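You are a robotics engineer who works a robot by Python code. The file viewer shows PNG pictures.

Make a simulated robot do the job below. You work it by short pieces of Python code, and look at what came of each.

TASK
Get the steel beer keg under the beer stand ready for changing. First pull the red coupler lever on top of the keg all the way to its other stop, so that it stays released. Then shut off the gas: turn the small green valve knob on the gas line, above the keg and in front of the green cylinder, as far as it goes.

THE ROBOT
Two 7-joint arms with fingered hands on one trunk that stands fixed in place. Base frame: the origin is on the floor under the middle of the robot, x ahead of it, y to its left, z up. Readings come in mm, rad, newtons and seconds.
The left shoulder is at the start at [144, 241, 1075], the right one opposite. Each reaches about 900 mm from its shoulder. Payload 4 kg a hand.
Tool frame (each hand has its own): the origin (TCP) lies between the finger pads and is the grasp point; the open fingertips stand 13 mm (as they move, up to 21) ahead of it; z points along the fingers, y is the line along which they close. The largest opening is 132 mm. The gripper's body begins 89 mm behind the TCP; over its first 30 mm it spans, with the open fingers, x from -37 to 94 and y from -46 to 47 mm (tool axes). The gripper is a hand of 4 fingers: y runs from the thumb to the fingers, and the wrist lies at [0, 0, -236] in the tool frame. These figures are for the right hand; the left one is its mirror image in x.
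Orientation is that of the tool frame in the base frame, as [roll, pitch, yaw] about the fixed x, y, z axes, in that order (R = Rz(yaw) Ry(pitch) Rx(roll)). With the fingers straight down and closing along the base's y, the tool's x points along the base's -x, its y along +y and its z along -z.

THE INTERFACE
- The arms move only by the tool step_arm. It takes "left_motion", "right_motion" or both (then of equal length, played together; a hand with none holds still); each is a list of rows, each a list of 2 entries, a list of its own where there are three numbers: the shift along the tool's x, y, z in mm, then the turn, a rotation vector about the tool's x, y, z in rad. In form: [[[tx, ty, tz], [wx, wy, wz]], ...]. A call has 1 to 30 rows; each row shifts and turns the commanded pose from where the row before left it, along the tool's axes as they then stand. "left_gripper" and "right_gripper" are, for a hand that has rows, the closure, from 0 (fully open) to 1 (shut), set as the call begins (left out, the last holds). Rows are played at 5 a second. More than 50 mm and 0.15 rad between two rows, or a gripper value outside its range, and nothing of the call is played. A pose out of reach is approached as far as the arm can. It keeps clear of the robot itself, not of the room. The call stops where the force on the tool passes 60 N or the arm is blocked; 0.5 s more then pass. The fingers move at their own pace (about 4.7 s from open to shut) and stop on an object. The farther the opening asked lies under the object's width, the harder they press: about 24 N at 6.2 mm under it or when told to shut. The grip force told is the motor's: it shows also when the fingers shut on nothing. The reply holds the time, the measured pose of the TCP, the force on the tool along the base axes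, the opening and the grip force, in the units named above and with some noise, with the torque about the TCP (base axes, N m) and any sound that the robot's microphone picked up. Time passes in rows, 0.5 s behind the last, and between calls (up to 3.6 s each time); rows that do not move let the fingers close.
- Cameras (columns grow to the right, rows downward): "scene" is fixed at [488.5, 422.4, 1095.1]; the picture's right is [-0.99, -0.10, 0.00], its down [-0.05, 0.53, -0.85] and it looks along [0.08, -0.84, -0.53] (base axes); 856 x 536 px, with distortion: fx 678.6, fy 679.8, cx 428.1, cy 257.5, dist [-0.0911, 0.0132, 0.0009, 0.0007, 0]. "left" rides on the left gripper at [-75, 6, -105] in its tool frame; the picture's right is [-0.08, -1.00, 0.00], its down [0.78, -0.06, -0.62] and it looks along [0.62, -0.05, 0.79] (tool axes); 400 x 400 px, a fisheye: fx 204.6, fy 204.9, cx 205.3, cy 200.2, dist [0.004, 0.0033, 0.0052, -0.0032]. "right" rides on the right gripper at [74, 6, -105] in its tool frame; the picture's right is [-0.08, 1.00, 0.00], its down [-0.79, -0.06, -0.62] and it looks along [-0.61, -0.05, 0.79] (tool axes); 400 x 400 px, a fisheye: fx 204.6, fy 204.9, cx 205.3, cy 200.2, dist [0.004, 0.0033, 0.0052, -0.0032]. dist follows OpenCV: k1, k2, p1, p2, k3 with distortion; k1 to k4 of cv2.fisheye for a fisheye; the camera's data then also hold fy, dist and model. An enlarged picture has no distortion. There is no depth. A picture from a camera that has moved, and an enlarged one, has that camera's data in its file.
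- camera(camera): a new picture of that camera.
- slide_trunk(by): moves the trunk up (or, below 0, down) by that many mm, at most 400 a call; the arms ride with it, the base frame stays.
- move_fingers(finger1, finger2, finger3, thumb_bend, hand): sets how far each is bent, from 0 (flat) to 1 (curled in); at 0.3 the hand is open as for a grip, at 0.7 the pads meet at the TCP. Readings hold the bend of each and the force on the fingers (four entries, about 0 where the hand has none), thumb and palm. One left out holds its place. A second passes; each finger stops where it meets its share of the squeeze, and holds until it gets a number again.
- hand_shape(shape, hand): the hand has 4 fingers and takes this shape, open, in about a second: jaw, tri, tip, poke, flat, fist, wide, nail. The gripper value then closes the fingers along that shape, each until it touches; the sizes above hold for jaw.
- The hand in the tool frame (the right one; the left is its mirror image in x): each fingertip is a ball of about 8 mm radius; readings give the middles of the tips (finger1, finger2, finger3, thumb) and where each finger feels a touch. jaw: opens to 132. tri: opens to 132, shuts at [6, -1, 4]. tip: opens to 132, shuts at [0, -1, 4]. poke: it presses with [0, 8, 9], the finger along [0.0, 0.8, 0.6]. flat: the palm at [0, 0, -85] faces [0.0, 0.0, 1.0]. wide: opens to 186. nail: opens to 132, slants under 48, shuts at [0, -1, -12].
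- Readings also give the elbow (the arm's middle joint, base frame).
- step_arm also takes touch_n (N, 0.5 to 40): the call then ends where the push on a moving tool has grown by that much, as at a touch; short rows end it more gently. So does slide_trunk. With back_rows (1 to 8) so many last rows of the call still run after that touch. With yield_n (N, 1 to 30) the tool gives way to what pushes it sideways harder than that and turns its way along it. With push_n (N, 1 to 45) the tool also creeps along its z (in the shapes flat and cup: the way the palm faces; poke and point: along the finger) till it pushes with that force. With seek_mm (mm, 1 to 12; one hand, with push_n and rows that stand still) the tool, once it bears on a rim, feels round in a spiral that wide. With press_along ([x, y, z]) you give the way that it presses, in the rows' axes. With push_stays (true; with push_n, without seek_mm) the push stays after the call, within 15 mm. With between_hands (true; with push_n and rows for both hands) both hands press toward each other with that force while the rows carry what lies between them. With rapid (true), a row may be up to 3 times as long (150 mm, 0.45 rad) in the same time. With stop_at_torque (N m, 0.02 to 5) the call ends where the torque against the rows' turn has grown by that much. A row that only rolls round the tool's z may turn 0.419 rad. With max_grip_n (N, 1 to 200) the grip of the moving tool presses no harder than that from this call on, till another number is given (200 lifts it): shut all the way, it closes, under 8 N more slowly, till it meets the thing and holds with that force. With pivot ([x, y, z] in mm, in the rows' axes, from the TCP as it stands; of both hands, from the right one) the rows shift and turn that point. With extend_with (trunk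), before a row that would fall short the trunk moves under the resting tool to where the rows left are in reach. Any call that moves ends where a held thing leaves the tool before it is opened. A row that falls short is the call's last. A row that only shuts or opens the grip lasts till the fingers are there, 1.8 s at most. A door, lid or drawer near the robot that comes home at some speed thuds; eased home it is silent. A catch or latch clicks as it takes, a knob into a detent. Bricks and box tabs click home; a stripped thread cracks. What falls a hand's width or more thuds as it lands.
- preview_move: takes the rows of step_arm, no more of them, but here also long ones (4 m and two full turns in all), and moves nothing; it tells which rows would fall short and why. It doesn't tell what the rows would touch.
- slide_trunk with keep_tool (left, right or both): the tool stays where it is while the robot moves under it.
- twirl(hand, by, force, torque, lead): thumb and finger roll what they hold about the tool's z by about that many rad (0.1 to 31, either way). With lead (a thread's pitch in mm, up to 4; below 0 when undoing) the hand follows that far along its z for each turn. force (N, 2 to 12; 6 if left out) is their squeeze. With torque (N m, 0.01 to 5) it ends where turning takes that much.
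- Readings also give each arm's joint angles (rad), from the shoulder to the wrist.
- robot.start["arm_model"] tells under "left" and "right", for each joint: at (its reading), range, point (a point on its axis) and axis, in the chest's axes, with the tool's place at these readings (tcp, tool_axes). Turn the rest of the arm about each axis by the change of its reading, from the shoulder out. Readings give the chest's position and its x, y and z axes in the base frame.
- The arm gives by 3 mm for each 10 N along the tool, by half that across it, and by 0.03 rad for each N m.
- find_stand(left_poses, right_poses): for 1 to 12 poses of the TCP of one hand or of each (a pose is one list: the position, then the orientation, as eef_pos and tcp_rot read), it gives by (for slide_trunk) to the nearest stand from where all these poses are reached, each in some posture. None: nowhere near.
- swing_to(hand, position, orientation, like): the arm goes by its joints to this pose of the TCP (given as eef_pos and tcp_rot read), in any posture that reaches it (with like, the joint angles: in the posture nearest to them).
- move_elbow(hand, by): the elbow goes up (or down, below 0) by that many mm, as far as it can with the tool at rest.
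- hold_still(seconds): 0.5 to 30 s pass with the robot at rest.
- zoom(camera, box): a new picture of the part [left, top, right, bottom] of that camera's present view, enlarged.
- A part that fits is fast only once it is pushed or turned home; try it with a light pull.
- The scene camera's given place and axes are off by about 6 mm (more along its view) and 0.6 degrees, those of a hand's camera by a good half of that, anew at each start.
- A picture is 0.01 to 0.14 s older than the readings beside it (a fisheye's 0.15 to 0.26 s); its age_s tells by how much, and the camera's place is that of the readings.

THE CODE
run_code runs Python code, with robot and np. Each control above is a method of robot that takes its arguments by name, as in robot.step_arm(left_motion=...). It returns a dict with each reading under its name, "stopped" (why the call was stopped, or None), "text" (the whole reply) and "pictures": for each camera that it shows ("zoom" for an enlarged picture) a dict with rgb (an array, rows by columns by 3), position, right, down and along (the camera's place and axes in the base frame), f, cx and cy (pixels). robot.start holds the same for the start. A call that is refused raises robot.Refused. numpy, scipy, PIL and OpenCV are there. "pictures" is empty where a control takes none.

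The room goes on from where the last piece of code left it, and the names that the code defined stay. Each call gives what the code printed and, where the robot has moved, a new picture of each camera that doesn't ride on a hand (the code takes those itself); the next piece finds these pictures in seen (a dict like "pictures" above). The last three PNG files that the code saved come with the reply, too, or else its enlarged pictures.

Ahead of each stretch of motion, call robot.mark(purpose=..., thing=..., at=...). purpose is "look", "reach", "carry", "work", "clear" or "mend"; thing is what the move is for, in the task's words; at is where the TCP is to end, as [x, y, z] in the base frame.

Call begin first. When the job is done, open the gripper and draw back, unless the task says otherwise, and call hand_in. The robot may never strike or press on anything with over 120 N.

Request:
begin()

```text
The code runs in /workdir/runs/start0.
clock: 0.0
left_eef_pos: [528.1, 57.0, 831.7]
left_tcp_rot: [-3.139, 0.001, -3.14]
left_contact_force: [0.0, 0.5, 0.6]
left_wrist_torque: [0.0, -0.02, -0.01]
left_finger_gap: 131.8
left_grip_force: 0.0
left_shape: jaw
left_bend: [0.3, 0.3, 0.3, 0.3]
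left_finger forces: [0.0, 0.0, 0.0, 0.1, 0.0, 0.0]
left_fingertips: [[-22.5, 74.7, 4.9], [0.3, 73.7, 4.9], [22.9, 73.3, 5.3], [-0.3, -75.7, 4.1]]
left_joint angles: [2.52, 0.262, 0.883, 1.932, 2.0, 0.949, -0.237]
left_elbow: [438.8, 306.6, 1241.6]
right_eef_pos: [516.2, -374.0, 825.0]
right_tcp_rot: [-3.14, 0.001, -3.14]
right_contact_force: [-0.2, -0.9, 0.1]
right_wrist_torque: [-0.01, 0.02, -0.02]
right_finger_gap: 131.8
right_grip_force: 0.0
right_shape: jaw
right_bend: [0.3, 0.3, 0.3, 0.3]
right_finger forces: [0.0, 0.0, 0.0, 0.0, 0.0, 0.1]
right_fingertips: [[23.4, 74.3, 5.2], [-0.2, 74.2, 5.2], [-23.1, 73.6, 4.8], [0.5, -74.8, 4.7]]
right_joint angles: [2.96, 0.412, -0.145, 2.053, -0.552, -0.518, -1.433]
right_elbow: [336.1, -384.5, 1324.5]
trunk travel left (down, up): [-93.0, 258.0]
chest position: [124.7, 0.2, 1082.8]
chest axes: [[0.9298, 0.0002, -0.368], [-0.0002, 1.0, 0.0], [0.368, 0.0001, 0.9298]]
at 0 s; pictures: scene
```

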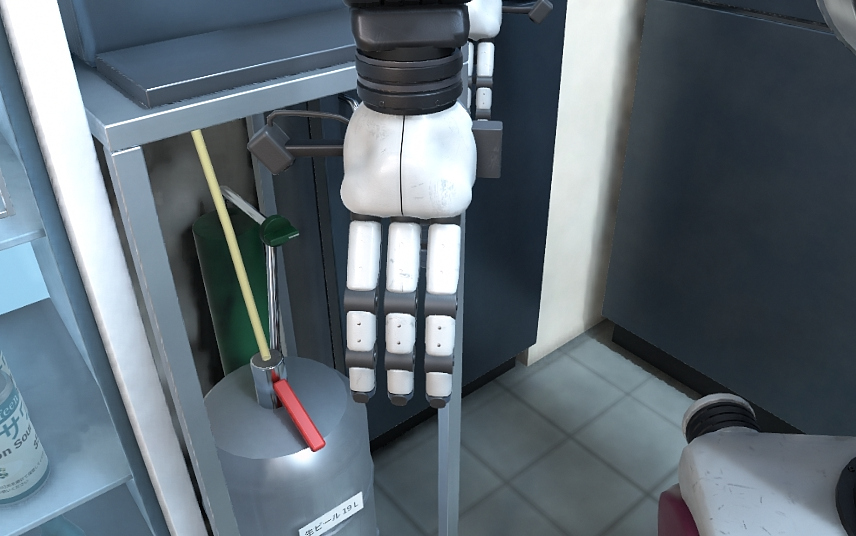

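```python
from PIL import Image
import json
print(robot.start.keys())
print(json.dumps(robot.start['arm_model'],default=str))
def save(p,name,scale=1):
    im=Image.fromarray(p['rgb'])
    if scale!=1: im=im.resize((int(im.width*scale),int(im.height*scale)),Image.LANCZOS)
    im.save(name)
def meta(p): return {k:v for k,v in p.items() if k!='rgb'}
S0=robot.camera(camera='scene')['pictures']['scene']; print(meta(S0))
L0=robot.camera(camera='left')['pictures']['left']; print(meta(L0))
R0=robot.camera(camera='right')['pictures']['right']; print(meta(R0))
Z0=robot.zoom(camera='scene',box=[170,170,430,470])['pictures']['zoom']; print(meta(Z0),Z0['rgb'].shape)
save(L0,'l.png',2);save(R0,'r.png',2);save(Z0,'z.png')
```

```text
dict_keys(['stopped', 'text', 'clock', 'left_eef_pos', 'left_tcp_rot', 'left_contact_force', 'left_wrist_torque', 'left_finger_gap', 'left_grip_force', 'left_shape', 'left_bend', 'left_finger forces', 'left_fingertips', 'left_joint angles', 'left_elbow', 'right_eef_pos', 'right_tcp_rot', 'right_contact_force', 'right_wrist_torque', 'right_finger_gap', 'right_grip_force', 'right_shape', 'right_bend', 'right_finger forces', 'right_fingertips', 'right_joint angles', 'right_elbow', 'trunk travel left (down, up)', 'chest position', 'chest axes', 'pictures', 'arm_model'])
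{"left": {"at": [2.52095, 0.2625, 0.88296, 1.93208, 2.00067, 0.94894, -0.23754], "range": [[-1.15192, 2.96706], [-0.40143, 2.56563], [-2.56563, 2.56563], [0.03491, 2.51327], [-2.86234, 2.86234], [-2.00713, 2.00713], [-3.00197, 3.00197]], "point": [[20.0, 170.2, 0.0], [20.0, 241.2, 0.0], [77.8, 267.9, 80.9], [232.0, 307.6, 263.3], [294.7, 226.9, 235.8], [379.6, 56.7, 134.4], [399.9, 56.7, 83.3]], "axis": [[0.0, -1.0, 0.0], [-0.8135, 0.0, 0.5816], [-0.5617, -0.2595, -0.7856], [0.5327, 0.6131, -0.5834], [-0.3937, 0.7897, 0.4704], [0.903, 0.2365, 0.3587], [-0.3692, -0.0001, 0.9294]], "slides": [false, false, false, false, false, false, false], "tcp": [466.8, 56.8, -85.2], "tool_axes": [[-0.9294, -0.0012, -0.3692], [-0.0011, 1.0, -0.0004], [0.3692, 0.0001, -0.9294]]}, "right": {"at": [2.95955, 0.41155, -0.14486, 2.05163, -0.55117, -0.51854, -1.43274], "range": [[-1.15192, 2.96706], [-0.40143, 2.56563], [-2.56563, 2.56563], [0.03491, 2.51327], [-2.86234, 2.86234], [-2.00713, 2.00713], [-3.00197, 3.00197]], "point": [[20.0, -170.2, 0.0], [20.0, -241.2, 0.0], [37.1, -282.4, 92.8], [106.2, -382.5, 302.2], [203.0, -388.3, 259.7], [370.3, -373.7, 124.8], [390.6, -373.7, 73.7]], "axis": [[0.0, -1.0, 0.0], [0.9835, 0.0, -0.181], [0.1659, -0.4, 0.9014], [0.2136, 0.9069, 0.3631], [0.7768, 0.0677, -0.6261], [0.1282, -0.9904, 0.052], [0.3691, -0.001, -0.9294]], "slides": [false, false, false, false, false, false, false], "tcp": [457.6, -373.9, -94.8], "tool_axes": [[-0.9294, -0.0007, -0.3691], [-0.0003, 1.0, -0.0012], [0.3691, -0.001, -0.9294]]}}
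{'position': array([ 488.5,  422.4, 1095.1]), 'right': array([-0.9949, -0.1004,  0.    ]), 'down': array([-0.0536,  0.5312, -0.8455]), 'along': array([ 0.0849, -0.8413, -0.5339]), 'f': 678.6, 'cx': 428.1, 'cy': 257.5, 'fy': 679.8, 'dist': array([-0.0911,  0.0132,  0.0009,  0.0007,  0.    ]), 'model': 'radial', 'age_s': 0.102}
{'position': array([604.9,  61.8, 935.1]), 'right': array([ 7.890e-02, -9.969e-01, -9.000e-04]), 'down': array([-0.785 , -0.0627,  0.6163]), 'along': array([-0.6145, -0.0479, -0.7875]), 'f': 204.6, 'cx': 205.3, 'cy': 200.2, 'fy': 204.9, 'dist': array([ 0.004 ,  0.0033,  0.0052, -0.0032]), 'model': 'fisheye', 'age_s': 0.191}
{'position': array([ 440.8, -368.3,  929.9]), 'right': array([ 0.0758,  0.9972, -0.0017]), 'down': array([ 0.7834, -0.0586,  0.6187]), 'along': array([ 0.6168, -0.0483, -0.7856]), 'f': 204.6, 'cx': 205.3, 'cy': 200.2, 'fy': 204.9, 'dist': array([ 0.004 ,  0.0033,  0.0052, -0.0032]), 'model': 'fisheye', 'age_s': 0.228}
{'position': array([ 488.5,  422.4, 1095.1]), 'right': array([-0.9949, -0.1004,  0.    ]), 'down': array([-0.0536,  0.5312, -0.8455]), 'along': array([ 0.0849, -0.8413, -0.5339]), 'f': 1191.4, 'cx': 658.0, 'cy': 155.9, 'age_s': 0.102} (537, 856, 3)
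at 0 s; pictures: l.png, r.png, z.png
```

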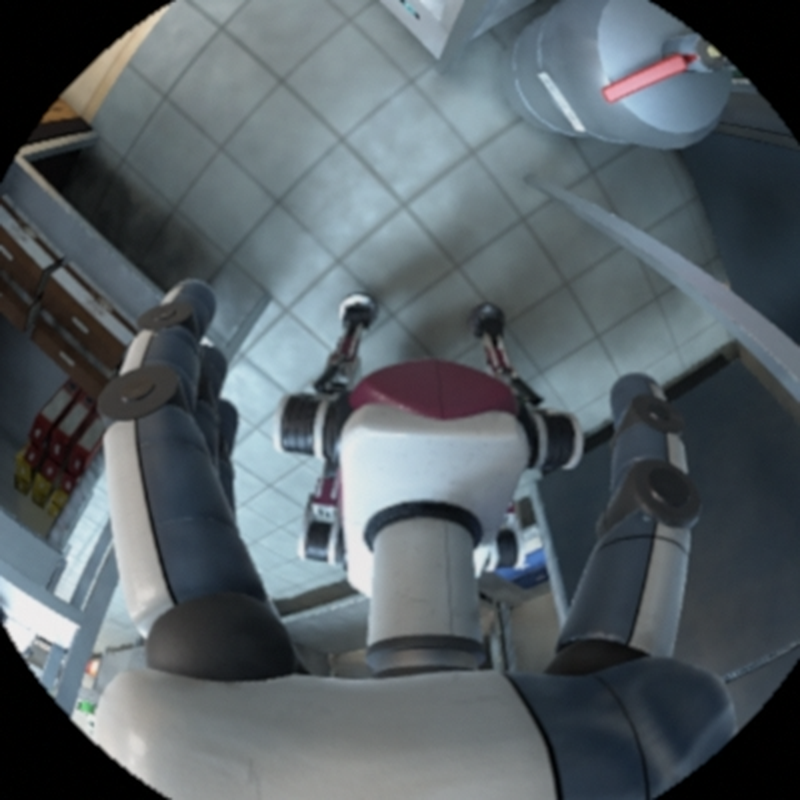

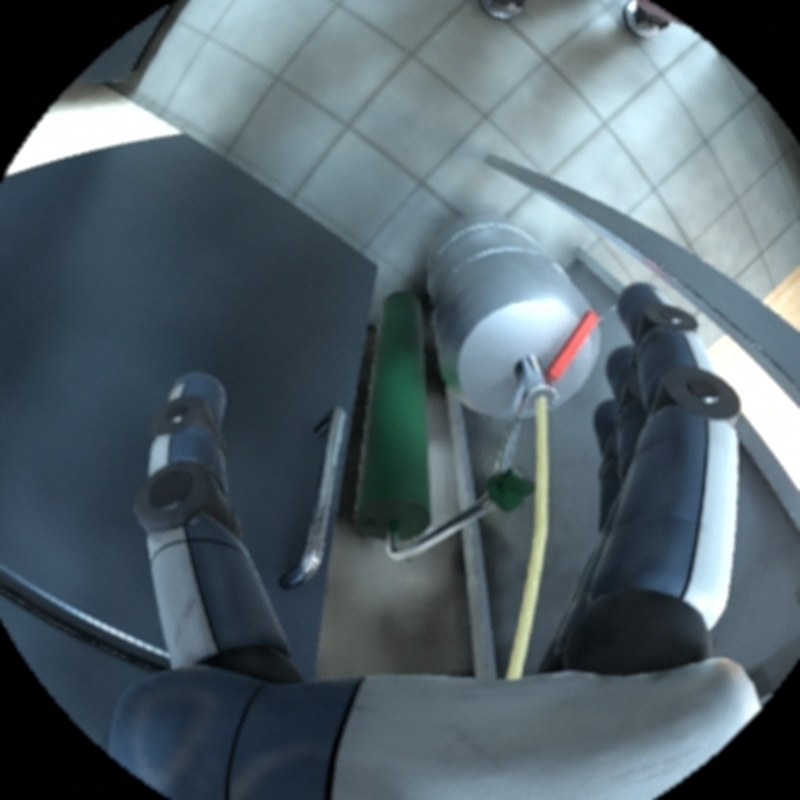

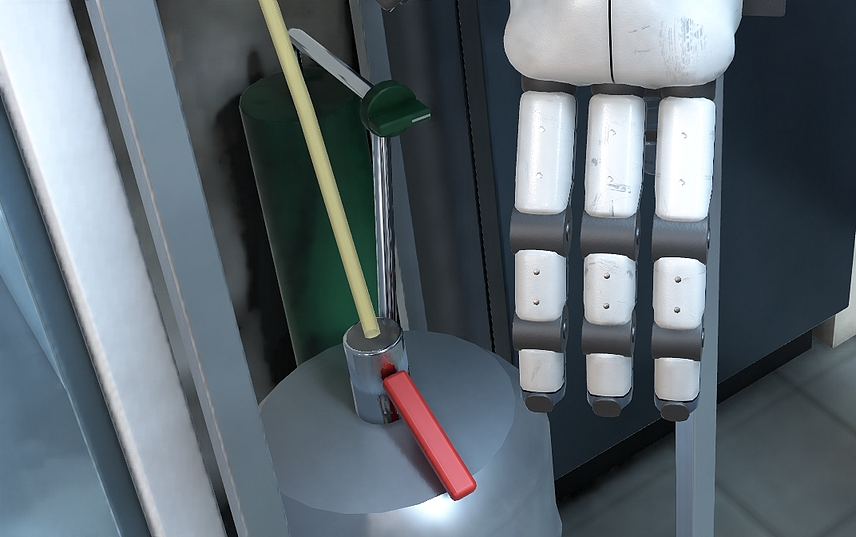

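```python
Z1=robot.zoom(camera='scene',box=[240,200,320,260])['pictures']['zoom']; print(meta(Z1),Z1['rgb'].shape)
Z2=robot.zoom(camera='scene',box=[230,340,350,465])['pictures']['zoom']; print(meta(Z2),Z2['rgb'].shape)
Z3=robot.zoom(camera='right',box=[215,140,325,270])['pictures']['zoom']; print(meta(Z3),Z3['rgb'].shape)
save(Z1,'a.png');save(Z2,'b.png');save(Z3,'c.png',2)
```

```text
{'position': array([ 488.5,  422.4, 1095.1]), 'right': array([-0.9949, -0.1004,  0.    ]), 'down': array([-0.0536,  0.5312, -0.8455]), 'along': array([ 0.0849, -0.8413, -0.5339]), 'f': 6032.9, 'cx': 1753.0, 'cy': 514.7, 'age_s': 0.102} (537, 856, 3)
{'position': array([ 488.5,  422.4, 1095.1]), 'right': array([-0.9949, -0.1004,  0.    ]), 'down': array([-0.0536,  0.5312, -0.8455]), 'along': array([ 0.0849, -0.8413, -0.5339]), 'f': 2847.2, 'cx': 1014.8, 'cy': -346.6, 'age_s': 0.102} (537, 856, 3)
{'position': array([ 440.8, -368.3,  929.9]), 'right': array([ 0.0758,  0.9972, -0.0017]), 'down': array([ 0.7834, -0.0586,  0.6187]), 'along': array([ 0.6168, -0.0483, -0.7856]), 'f': 536.5, 'cx': 1.5, 'cy': 183.9, 'age_s': 0.228} (400, 400, 3)
at 0 s; pictures: a.png, b.png, c.png
```

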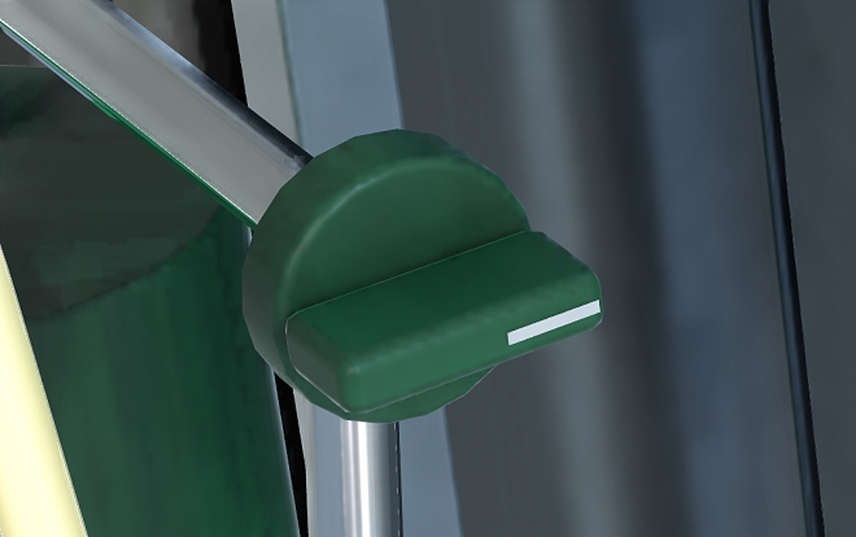

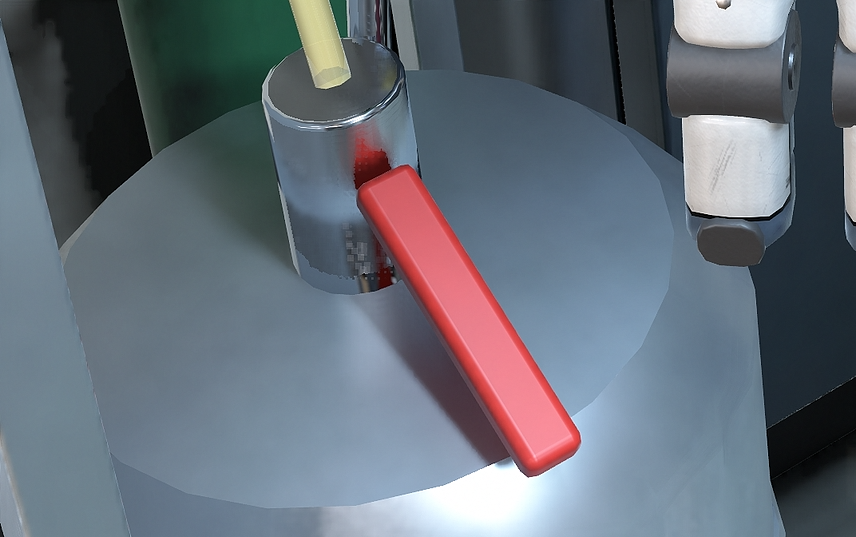

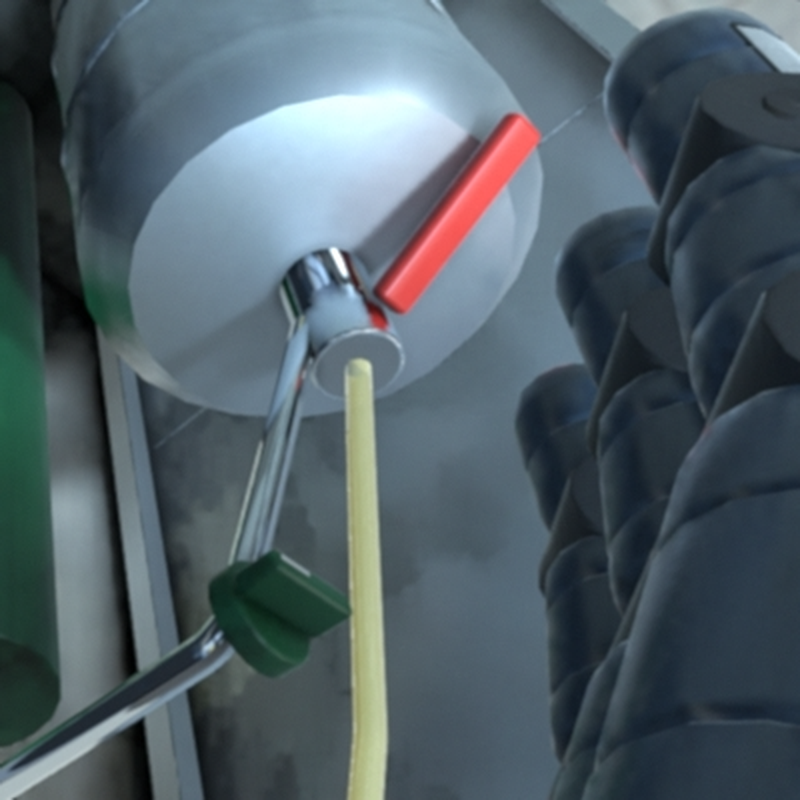

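```python
Z4=robot.zoom(camera='right',box=[235,225,275,265])['pictures']['zoom']; print(meta(Z4),Z4['rgb'].shape)
Z5=robot.zoom(camera='right',box=[250,148,310,208])['pictures']['zoom']; print(meta(Z5))
Z6=robot.zoom(camera='left',box=[290,0,370,80])['pictures']['zoom']; print(meta(Z6))
save(Z4,'a.png',2);save(Z5,'b.png',2);save(Z6,'c.png',2)
```

```text
{'position': array([ 440.8, -368.3,  929.9]), 'right': array([ 0.0758,  0.9972, -0.0017]), 'down': array([ 0.7834, -0.0586,  0.6187]), 'along': array([ 0.6168, -0.0483, -0.7856]), 'f': 1492.2, 'cx': -183.7, 'cy': -145.6, 'age_s': 0.228} (400, 400, 3)
{'position': array([ 440.8, -368.3,  929.9]), 'right': array([ 0.0758,  0.9972, -0.0017]), 'down': array([ 0.7834, -0.0586,  0.6187]), 'along': array([ 0.6168, -0.0483, -0.7856]), 'f': 1134.5, 'cx': -252.1, 'cy': 338.3, 'age_s': 0.228}
{'position': array([604.9,  61.8, 935.1]), 'right': array([ 7.890e-02, -9.969e-01, -9.000e-04]), 'down': array([-0.785 , -0.0627,  0.6163]), 'along': array([-0.6145, -0.0479, -0.7875]), 'f': 243.4, 'cx': -122.1, 'cy': 521.7, 'age_s': 0.191}
at 0 s; pictures: a.png, b.png, c.png
```

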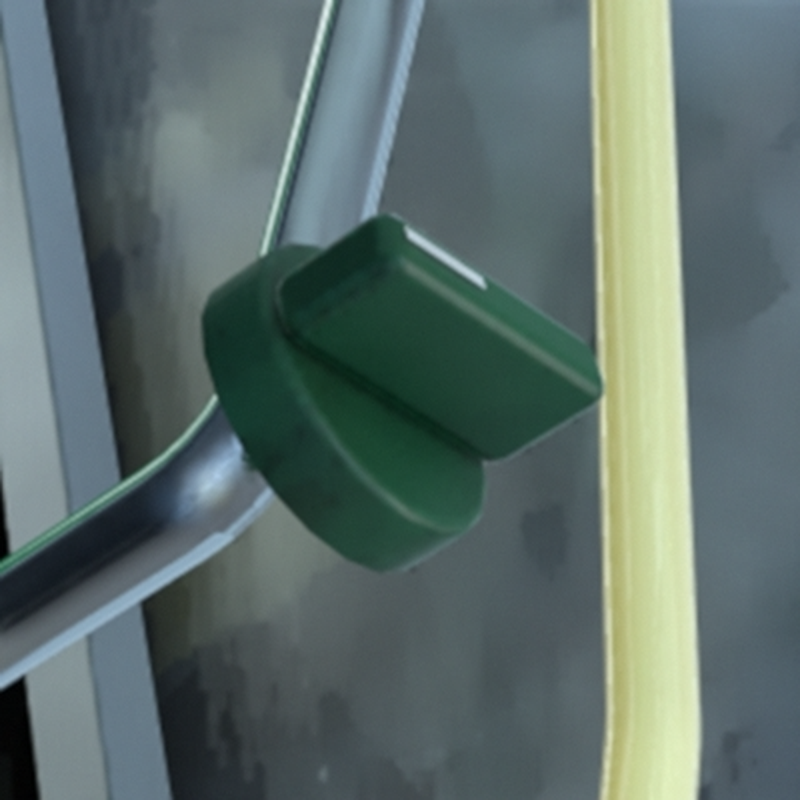

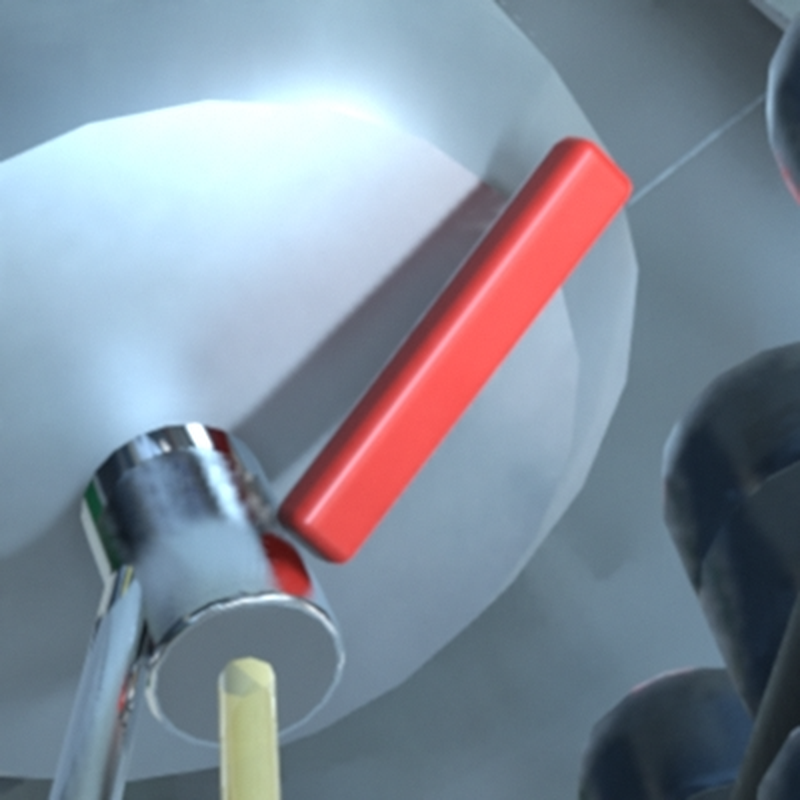

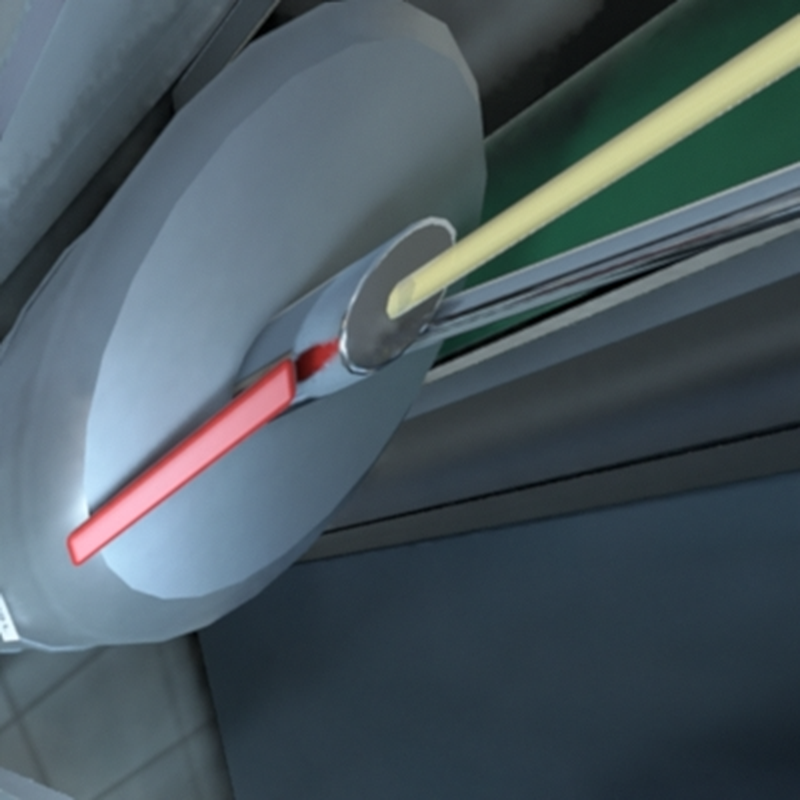

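```python
import cv2
from scipy.spatial.transform import Rotation as Rot
np.set_printoptions(precision=3,suppress=True,linewidth=160)
def ray(p,u,v,s=1):
    u=(u+0.5)/s-0.5; v=(v+0.5)/s-0.5
    K=np.array([[p['f'],0,p['cx']],[0,p.get('fy',p['f']),p['cy']],[0,0,1.]])
    pt=np.array([[[u,v]]],float)
    if p.get('model')=='fisheye': x,y=cv2.fisheye.undistortPoints(pt,K,np.array(p['dist'],float))[0,0]
    elif 'dist' in p: x,y=cv2.undistortPoints(pt,K,np.array(p['dist'],float))[0,0]
    else: x,y=(u-p['cx'])/p['f'],(v-p['cy'])/p['f']
    d=x*np.array(p['right'])+y*np.array(p['down'])+np.array(p['along'])
    return np.array(p['position'],float),d/np.linalg.norm(d)
def tri(*rs):
    A=np.zeros((3,3));b=np.zeros(3)
    for o,d in rs:
        M=np.eye(3)-np.outer(d,d);A+=M;b+=M@o
    X=np.linalg.solve(A,b)
    return X,np.array([np.linalg.norm(np.cross(X-o,d)) for o,d in rs])
def proj(p,X,s=1):
    X=np.atleast_2d(X)-np.array(p['position'])
    c=np.stack([X@np.array(p['right']),X@np.array(p['down']),X@np.array(p['along'])],1)
    K=np.array([[p['f'],0,p['cx']],[0,p.get('fy',p['f']),p['cy']],[0,0,1.]])
    if p.get('model')=='fisheye': uv=cv2.fisheye.projectPoints(c[None],np.zeros(3),np.zeros(3),K,np.array(p['dist'],float))[0][0]
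    else: uv=cv2.projectPoints(c,np.zeros(3),np.zeros(3),K,np.array(p.get('dist',np.zeros(5)),float))[0][:,0]
    return (uv+0.5)*s-0.5
def atz(r,z): o,d=r; return o+d*(z-o[2])/d[2]
print('coupler top',tri(ray(Z2,332,80),ray(Z5,246,671,2),ray(Z6,398,297,2)))
print('lever tip top mid',tri(ray(Z2,553,455),ray(Z5,606,165,2),ray(Z6,74,551,2)))
print('lever root top mid',tri(ray(Z2,386,180),ray(Z5,322,540,2),ray(Z6,291,380,2)))
print('knob mark outer',tri(ray(Z1,599,306),ray(Z4,406,231,2)))
print('knob mark inner',tri(ray(Z1,509,339),ray(Z4,485,284,2)))
print('knob ridge top L',tri(ray(Z1,348,370),ray(Z4,598,392,2)))
print('knob ridge top R',tri(ray(Z1,596,274),ray(Z4,396,262,2)))
print('knob ridge base top L',tri(ray(Z1,292,315),ray(Z4,486,460,2)))
print('knob ridge base top R',tri(ray(Z1,533,231),ray(Z4,290,335,2)))
```

```text
coupler top (array([ 765.806, -226.172,  526.025]), array([9.054, 2.755, 8.595]))
lever tip top mid (array([ 681.257, -142.165,  460.894]), array([7.371, 2.822, 8.516]))
lever root top mid (array([ 745.761, -206.671,  505.06 ]), array([9.247, 3.05 , 8.981]))
knob mark outer (array([ 727.559, -292.047,  670.967]), array([5.828, 5.828]))
knob mark inner (array([ 737.513, -281.322,  671.499]), array([6.002, 6.002]))
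knob ridge top L (array([ 755.384, -265.764,  674.992]), array([6.25, 6.25]))
knob ridge top R (array([ 728.17 , -294.056,  675.17 ]), array([6.01, 6.01]))
knob ridge base top L (array([ 767.38 , -279.107,  675.551]), array([6.476, 6.476]))
knob ridge base top R (array([ 740.823, -306.364,  674.937]), array([6.436, 6.436]))
at 0 s; pictures: none, as the robot has not moved
```

```python
for n,a,b,c in [('top',(332,80),(246,671),(398,297)),('tip',(553,455),(606,165),(74,551)),('root',(386,180),(322,540),(291,380))]:
    rs,rr,rl=ray(Z2,*a),ray(Z5,*b,2),ray(Z6,*c,2)
    print(n,'SR',tri(rs,rr),'LR',tri(rl,rr),'SL',tri(rs,rl))
save(S0,'a.png',2)
Z7=robot.zoom(camera='right',box=[220,40,400,220])['pictures']['zoom']; print(meta(Z7))
Z8=robot.zoom(camera='left',box=[190,0,400,210])['pictures']['zoom']; print(meta(Z8))
save(Z7,'b.png',2);save(Z8,'c.png',2)
```

```text
top SR (array([ 767.377, -222.367,  520.922]), array([4.367, 4.367])) LR (array([ 762.605, -227.963,  536.367]), array([1.832, 1.832])) SL (array([ 791.23 , -281.36 ,  464.973]), array([1.7, 1.7]))
tip SR (array([ 681.972, -137.202,  456.841]), array([2.272, 2.272])) LR (array([ 678.744, -145.175,  472.529]), array([2.224, 2.224])) SL (array([ 690.64 , -170.709,  417.536]), array([0.806, 0.806]))
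root SR (array([ 747.214, -202.357,  499.909]), array([4.359, 4.359])) LR (array([ 742.62 , -208.829,  516.45 ]), array([1.799, 1.799])) SL (array([ 767.107, -256.403,  445.064]), array([1.046, 1.046]))
{'position': array([ 440.8, -368.3,  929.9]), 'right': array([ 0.076,  0.997, -0.002]), 'down': array([ 0.783, -0.059,  0.619]), 'along': array([ 0.617, -0.048, -0.786]), 'f': 175.1, 'cx': 24.4, 'cy': 375.1, 'age_s': 0.228}
{'position': array([604.9,  61.8, 935.1]), 'right': array([ 0.079, -0.997, -0.001]), 'down': array([-0.785, -0.063,  0.616]), 'along': array([-0.615, -0.048, -0.787]), 'f': 177.3, 'cx': 19.6, 'cy': 380.0, 'age_s': 0.191}
at 0 s; pictures: a.png, b.png, c.png
```

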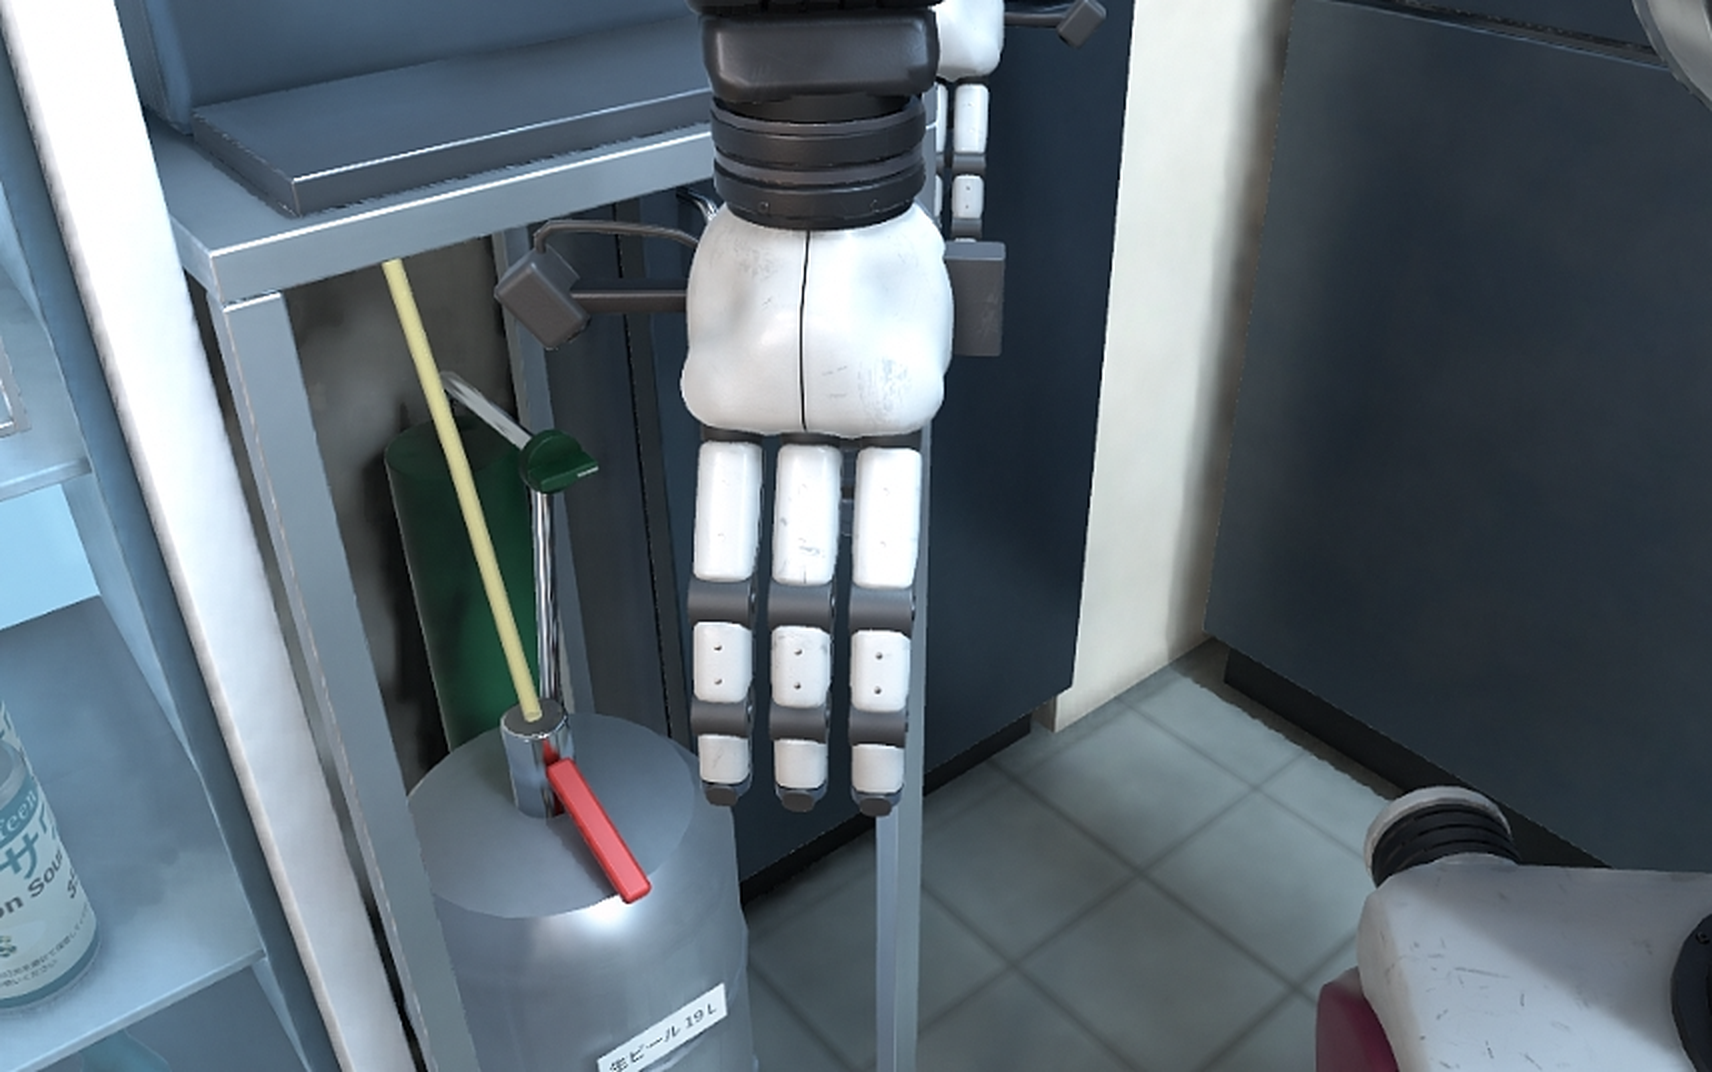

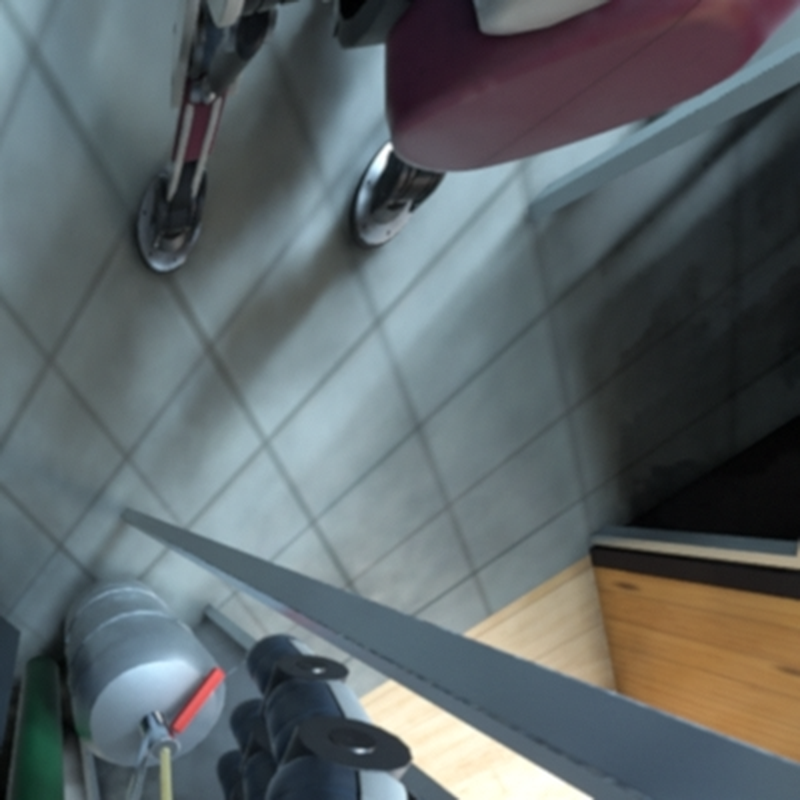

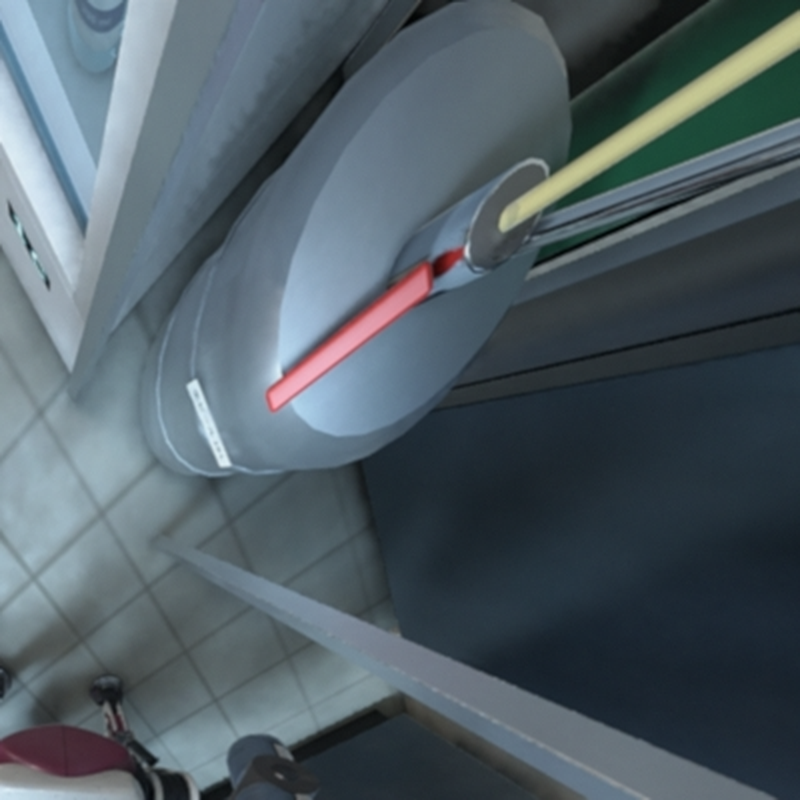

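```python
print('leg R foot',tri(ray(Z8,156,541,2),ray(Z7,125,513,2)), atz(ray(Z8,156,541,2),0),atz(ray(Z7,125,513,2),0))
print('leg L foot',tri(ray(Z8,75,398,2),ray(Z7,208,610,2)), atz(ray(Z8,75,398,2),0),atz(ray(Z7,208,610,2),0))
for nm,uv in [('top corner upper',(212,253)),('top corner lower',(224,304)),('leg top right',(280,293)),('edge lower',(712,178)),('edge upper',(710,123))]:
    r=ray(S0,*uv,2); print(nm,[atz(r,z) for z in (820,850,880,900)])
from PIL import ImageDraw
st=robot.start
def pose(r,h): return np.array(r[h+'_eef_pos'],float),Rot.from_euler('xyz',r[h+'_tcp_rot']).as_matrix()
p,R=pose(st,'left')
tips=p+np.array(st['left_fingertips'])@R.T
Z9=robot.zoom(camera='scene',box=[330,320,470,420])['pictures']['zoom']
def overlay(pic,pts,name,s=1,r=3):
    im=Image.fromarray(pic['rgb']).resize((int(pic['rgb'].shape[1]*s),int(pic['rgb'].shape[0]*s)),Image.LANCZOS);d=ImageDraw.Draw(im)
    for u,v in proj(pic,pts,s): d.ellipse([u-r,v-r,u+r,v+r],outline=(255,255,0))
    im.save(name)
overlay(Z9,tips,'a.png')
overlay(L0,tips,'b.png',2)
p,R=pose(st,'right')
overlay(R0,p+np.array(st['right_fingertips'])@R.T,'c.png',2)
```

```text
leg R foot (array([ 520.889, -208.136,   -5.952]), array([1.45, 1.45])) [ 522.768 -206.942    0.   ] [ 519.029 -208.654    0.   ]
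leg L foot (array([733.516,   7.328,  21.673]), array([2.582, 2.582])) [734.083   7.022   0.   ] [743.059  15.49    0.   ]
top corner upper [array([ 924.633, -251.962,  820.   ]), array([ 877.072, -178.422,  850.   ]), array([ 829.511, -104.882,  880.   ]), array([797.804, -55.855, 900.   ])]
top corner lower [array([ 880.374, -182.935,  820.   ]), array([ 837.64 , -116.923,  850.   ]), array([794.905, -50.91 , 880.   ]), array([766.416,  -6.902, 900.   ])]
leg top right [array([ 856.695, -198.913,  820.   ]), array([ 816.543, -131.158,  850.   ]), array([776.391, -63.403, 880.   ]), array([749.623, -18.233, 900.   ])]
edge lower [array([ 663.591, -399.582,  820.   ]), array([ 644.497, -309.944,  850.   ]), array([ 625.403, -220.306,  880.   ]), array([ 612.674, -160.547,  900.   ])]
edge upper [array([ 688.679, -520.531,  820.   ]), array([ 666.85 , -417.703,  850.   ]), array([ 645.02 , -314.875,  880.   ]), array([ 630.467, -246.323,  900.   ])]
at 0 s; pictures: a.png, b.png, c.png
```

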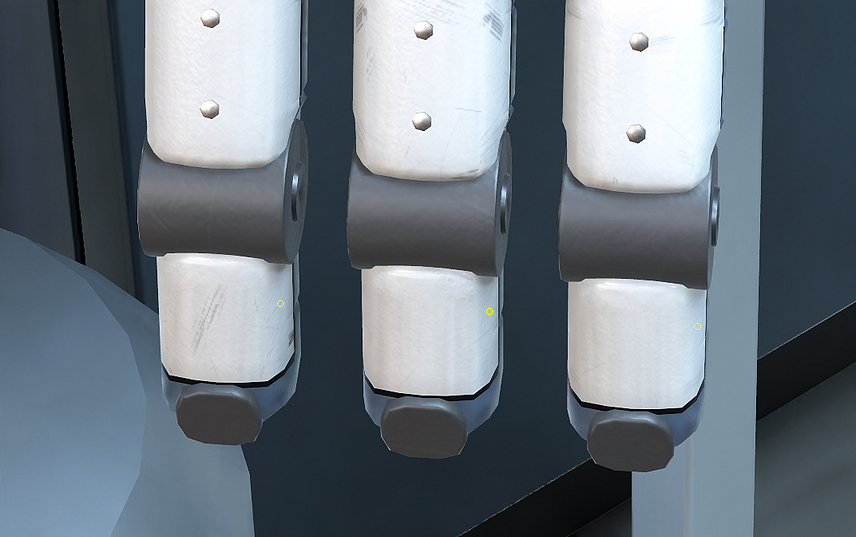

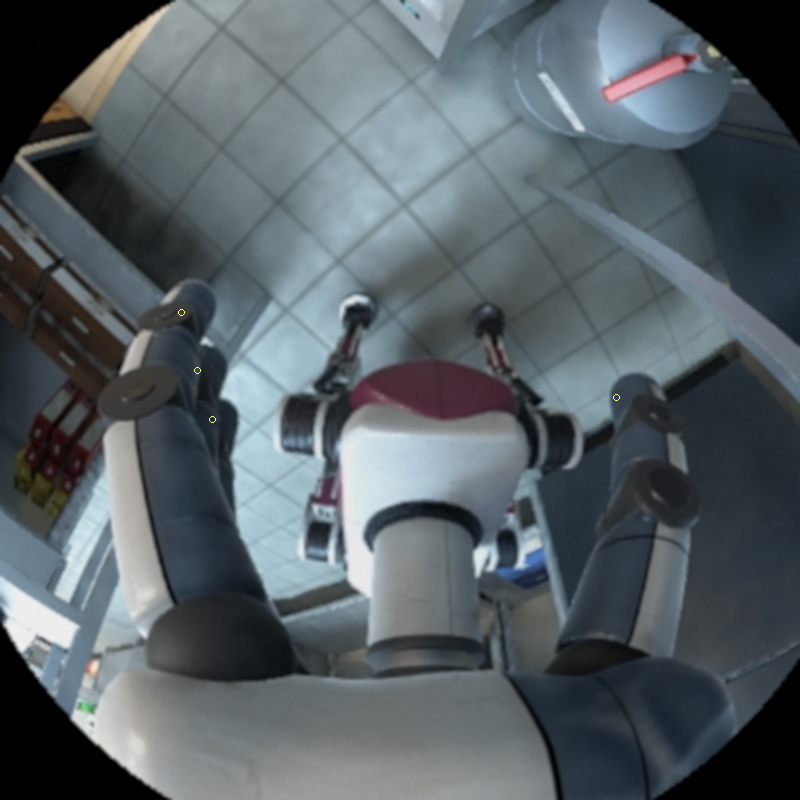

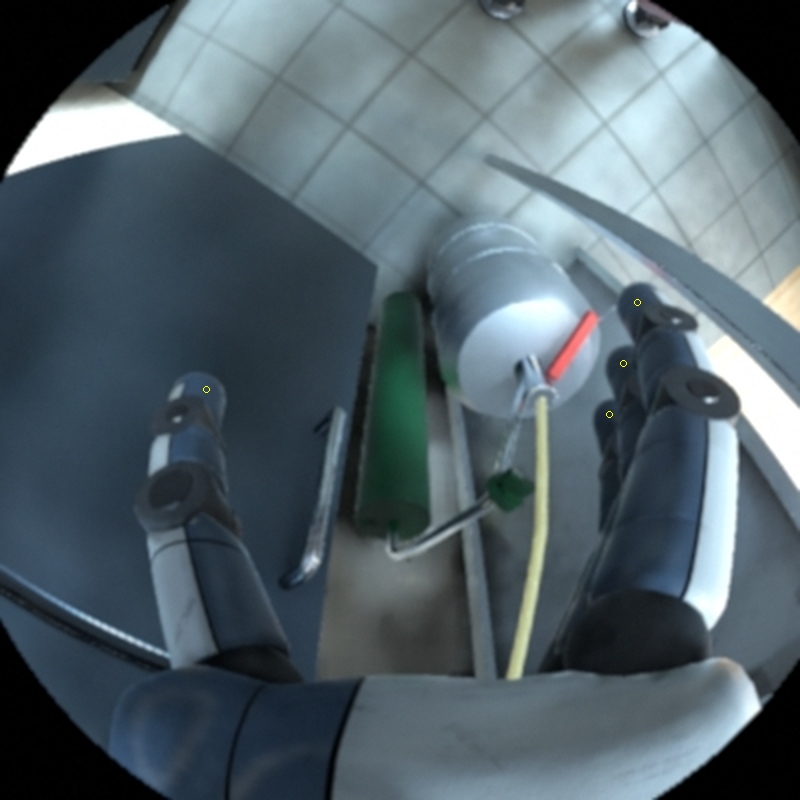

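```python
from scipy.optimize import least_squares
def corr(p,c):
    q=dict(p); A=np.stack([p['right'],p['down'],p['along']],1).astype(float)
    q['position']=np.array(p['position'])+A@c[:3]
    A2=A@Rot.from_rotvec(c[3:]).as_matrix()
    q['right'],q['down'],q['along']=A2.T
    return q
pl,Rl=pose(st,'left');pr,Rr=pose(st,'right')
tl=pl+np.array([[-23,74,5],[0,74,5],[23,74,5],[0,-76,4]])@Rl.T
tr=pr+np.array([[23,74,5],[0,74,5],[-23,74,5],[0,-76,4]])@Rr.T
# obs: name, cam, pic, u, v, scale, sigma mm
OBS=[('top','s',Z2,332,80,1,.7),('top','r',Z5,246,671,2,.7),('top','l',Z6,398,297,2,.7),
('tip','s',Z2,553,455,1,1),('tip','r',Z5,606,165,2,1),('tip','l',Z6,74,551,2,1),
('root','s',Z2,386,180,1,1),('root','r',Z5,322,540,2,1),('root','l',Z6,291,380,2,1),
('mo','s',Z1,599,306,1,.5),('mo','r',Z4,406,231,2,.5),('mi','s',Z1,509,339,1,.5),('mi','r',Z4,485,284,2,.5),
('legR','l',Z8,156,541,2,6),('legR','r',Z7,125,513,2,6)]
FIX=[(tl[0],'s',Z9,227,372,1,2),(tl[1],'s',Z9,431,385,1,2),(tl[2],'s',Z9,636,398,1,2),
(tl[0],'l',L0,188,307,2,2),(tl[3],'l',L0,636,397,2,4),(tr[0],'r',R0,641,305,2,2),(tr[3],'r',R0,201,395,2,4)]
def BA(OBS,FIX):
    names=sorted({o[0] for o in OBS})
    X0=[tri(*[ray(o[2],o[3],o[4],o[5]) for o in OBS if o[0]==nm])[0] for nm in names]
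    def un(x): return {k:x[6*i:6*i+6] for i,k in enumerate('slr')},{nm:x[18+3*i:21+3*i] for i,nm in enumerate(names)}
    def f(x):
        C,P=un(x);r=[]
        r+=list(C['s']/np.array([4,4,7,.007,.007,.007]))
        for k in 'lr': r+=list(C[k]/np.array([2.2,2.2,3.5,.004,.004,.004]))
        for nm,k,pic,u,v,s,sg in OBS:
            o,d=ray(corr(pic,C[k]),u,v,s); r+=list(np.cross(P[nm]-o,d)/sg)
        for X,k,pic,u,v,s,sg in FIX:
            o,d=ray(corr(pic,C[k]),u,v,s); r+=list(np.cross(X-o,d)/sg)
        return np.array(r)
    s=least_squares(f,np.r_[np.zeros(18),np.ravel(X0)],x_scale=np.r_[[1,1,1,.002,.002,.002]*3,np.ones(3*len(names))])
    return un(s.x)+(s.cost,)
C,P,cost=BA(OBS,FIX);print(cost)
for k in C: print(k,C[k][:3],np.degrees(C[k][3:]))
for k in P: print(k,P[k])
n=np.array([-1,1,0])/2**.5;t=np.array([1,1,0])/2**.5;up=np.array([0,0,1.])
def ori(pitch,roll=0,yaw=0):
    a=np.radians(pitch);z=-n*np.cos(a)-up*np.sin(a);y=t;x=np.cross(y,z)
    return Rot.from_euler('z',yaw,degrees=True).as_matrix()@np.stack([x,y,z],1)@Rot.from_euler('z',roll,degrees=True).as_matrix()
def P6(p,R): return [float(v) for v in np.r_[p,Rot.from_matrix(R).as_euler('xyz')]]
g=P['tip']+0.15*(P['root']-P['tip'])-6*up
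kn=P['mi']
for nm,ps in [('lever%d'%a,[P6(g,ori(a))]) for a in (20,30,40,50,60)]+[('knob%d %d'%(a,r),[P6(kn-10*n,ori(a,r))]) for a in (0,15) for r in (-90,0,90)]:
    print(nm,robot.find_stand(left_poses=ps)['text'])
```

```text
6.9743948841697065
s [ 6.401 -3.484 -5.553] [ 0.774 -0.18   0.034]
l [-2.244  0.461  2.871] [-0.105 -0.14   0.006]
r [-0.117 -1.095  2.192] [ 0.083 -0.031 -0.009]
legR [ 518.123 -206.877  -14.014]
mi [ 731.108 -285.831  681.685]
mo [ 721.004 -296.292  681.555]
root [ 741.406 -208.368  511.668]
tip [ 677.405 -144.349  468.001]
top [ 761.356 -227.74   532.368]
solution.py:74: UserWarning: Gimbal lock detected. Setting third angle to zero since it is not possible to uniquely determine all angles.
lever20 by: None
lever30 by: None
lever40 by: None
lever50 by: None
lever60 by: None
knob0 -90 by: None
knob0 0 by: None
knob0 90 by: None
knob15 -90 by: None
knob15 0 by: None
knob15 90 by: None
at 0 s; pictures: scene
```

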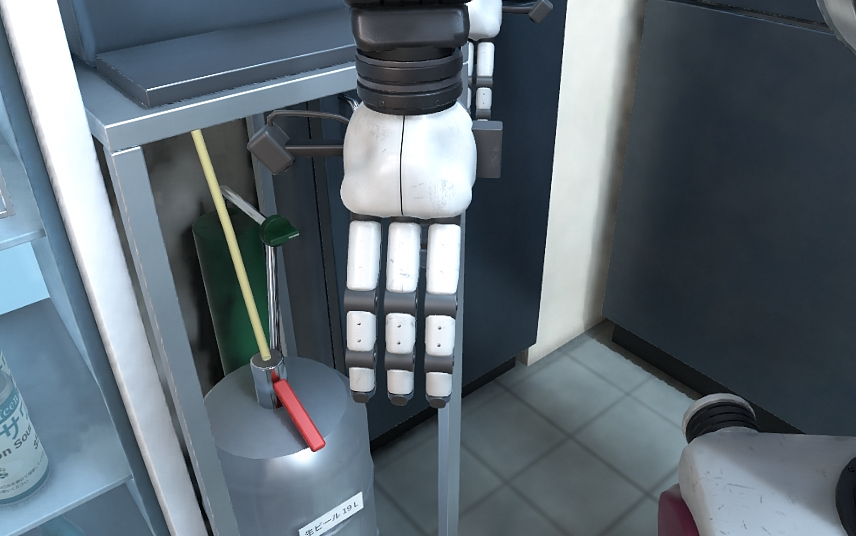

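```python
print(robot.find_stand(left_poses=[P6(pl,Rl)]))
def rel(p0,R0,p1,R1): return [[float(v) for v in R0.T@(p1-p0)],[float(v) for v in Rot.from_matrix(R0.T@R1).as_rotvec()]]
for a in (30,45,60):
    print(a,robot.preview_move(left_motion=[rel(pl,Rl,g,ori(a))])['text'])
for a,r in ((0,0),(15,90),(15,-90),(25,90)):
    print(a,r,robot.preview_move(left_motion=[rel(pl,Rl,kn-10*n,ori(a,r))])['text'])
```

```text
{'stopped': None, 'text': 'by: 0.0', 'by': 0.0, 'pictures': {}}
30 left hand would fall short: row 1 (row 1: the arm is stretched; short by 21.0 mm and 0.052 rad; the last pose is in reach with the trunk moved by -50.0 mm; with extend_with the robot looks for a place from which the rows are in reach)
left fingertips at the last pose, as now bent (base frame): [[751.0, -112.0, 485.0], [743.0, -104.0, 465.0], [735.0, -96.0, 445.0], [636.0, -209.0, 466.0]]
45 left hand would fall short: row 1 (row 1: the arm would meet the robot's body; short by 25.0 mm and 0.052 rad; the last pose is in reach with the trunk moved by -50.0 mm; with extend_with the robot looks for a place from which the rows are in reach)
left fingertips at the last pose, as now bent (base frame): [[754.0, -115.0, 481.0], [742.0, -104.0, 464.0], [731.0, -92.0, 448.0], [635.0, -209.0, 465.0]]
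60 left hand would fall short: row 1 (row 1: the arm would meet the robot's body; short by 38.0 mm and 0.07 rad; the last pose is in reach with the trunk moved by -50.0 mm; with extend_with the robot looks for a place from which the rows are in reach)
left fingertips at the last pose, as now bent (base frame): [[755.0, -117.0, 475.0], [741.0, -103.0, 464.0], [727.0, -89.0, 452.0], [635.0, -208.0, 464.0]]
0 0 left hand would fall short: row 1 (row 1: the arm would meet the robot's body; short by 37.0 mm and 0.14 rad; no clear posture reaches the last pose from here; with extend_with the robot looks for a place from which the rows are in reach)
left fingertips at the last pose, as now bent (base frame): [[794.0, -244.0, 704.0], [794.0, -244.0, 681.0], [794.0, -244.0, 658.0], [687.0, -349.0, 680.0]]
15 90 left hand would fall short: row 1 (row 1: the arm would meet the robot's body; short by 52.0 mm and 0.314 rad; the last pose is in reach with the trunk moved by -50.0 mm; with extend_with the robot looks for a place from which the rows are in reach)
left fingertips at the last pose, as now bent (base frame): [[739.0, -326.0, 751.0], [755.0, -310.0, 751.0], [772.0, -294.0, 751.0], [727.0, -281.0, 606.0]]
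15 -90 left hand would fall short: row 1 (row 1: the arm would meet the robot's body; short by 21.0 mm and 0.07 rad; the last pose is in reach with the trunk moved by -50.0 mm; with extend_with the robot looks for a place from which the rows are in reach)
left fingertips at the last pose, as now bent (base frame): [[745.0, -266.0, 608.0], [728.0, -282.0, 608.0], [712.0, -299.0, 608.0], [755.0, -310.0, 753.0]]
25 90 left hand would fall short: row 1 (row 1: the arm would meet the robot's body; short by 42.0 mm and 0.227 rad; the last pose is in reach with the trunk moved by -50.0 mm; with extend_with the robot looks for a place from which the rows are in reach)
left fingertips at the last pose, as now bent (base frame): [[747.0, -335.0, 745.0], [764.0, -318.0, 745.0], [780.0, -302.0, 745.0], [718.0, -272.0, 610.0]]
at 0 s; pictures: scene
```

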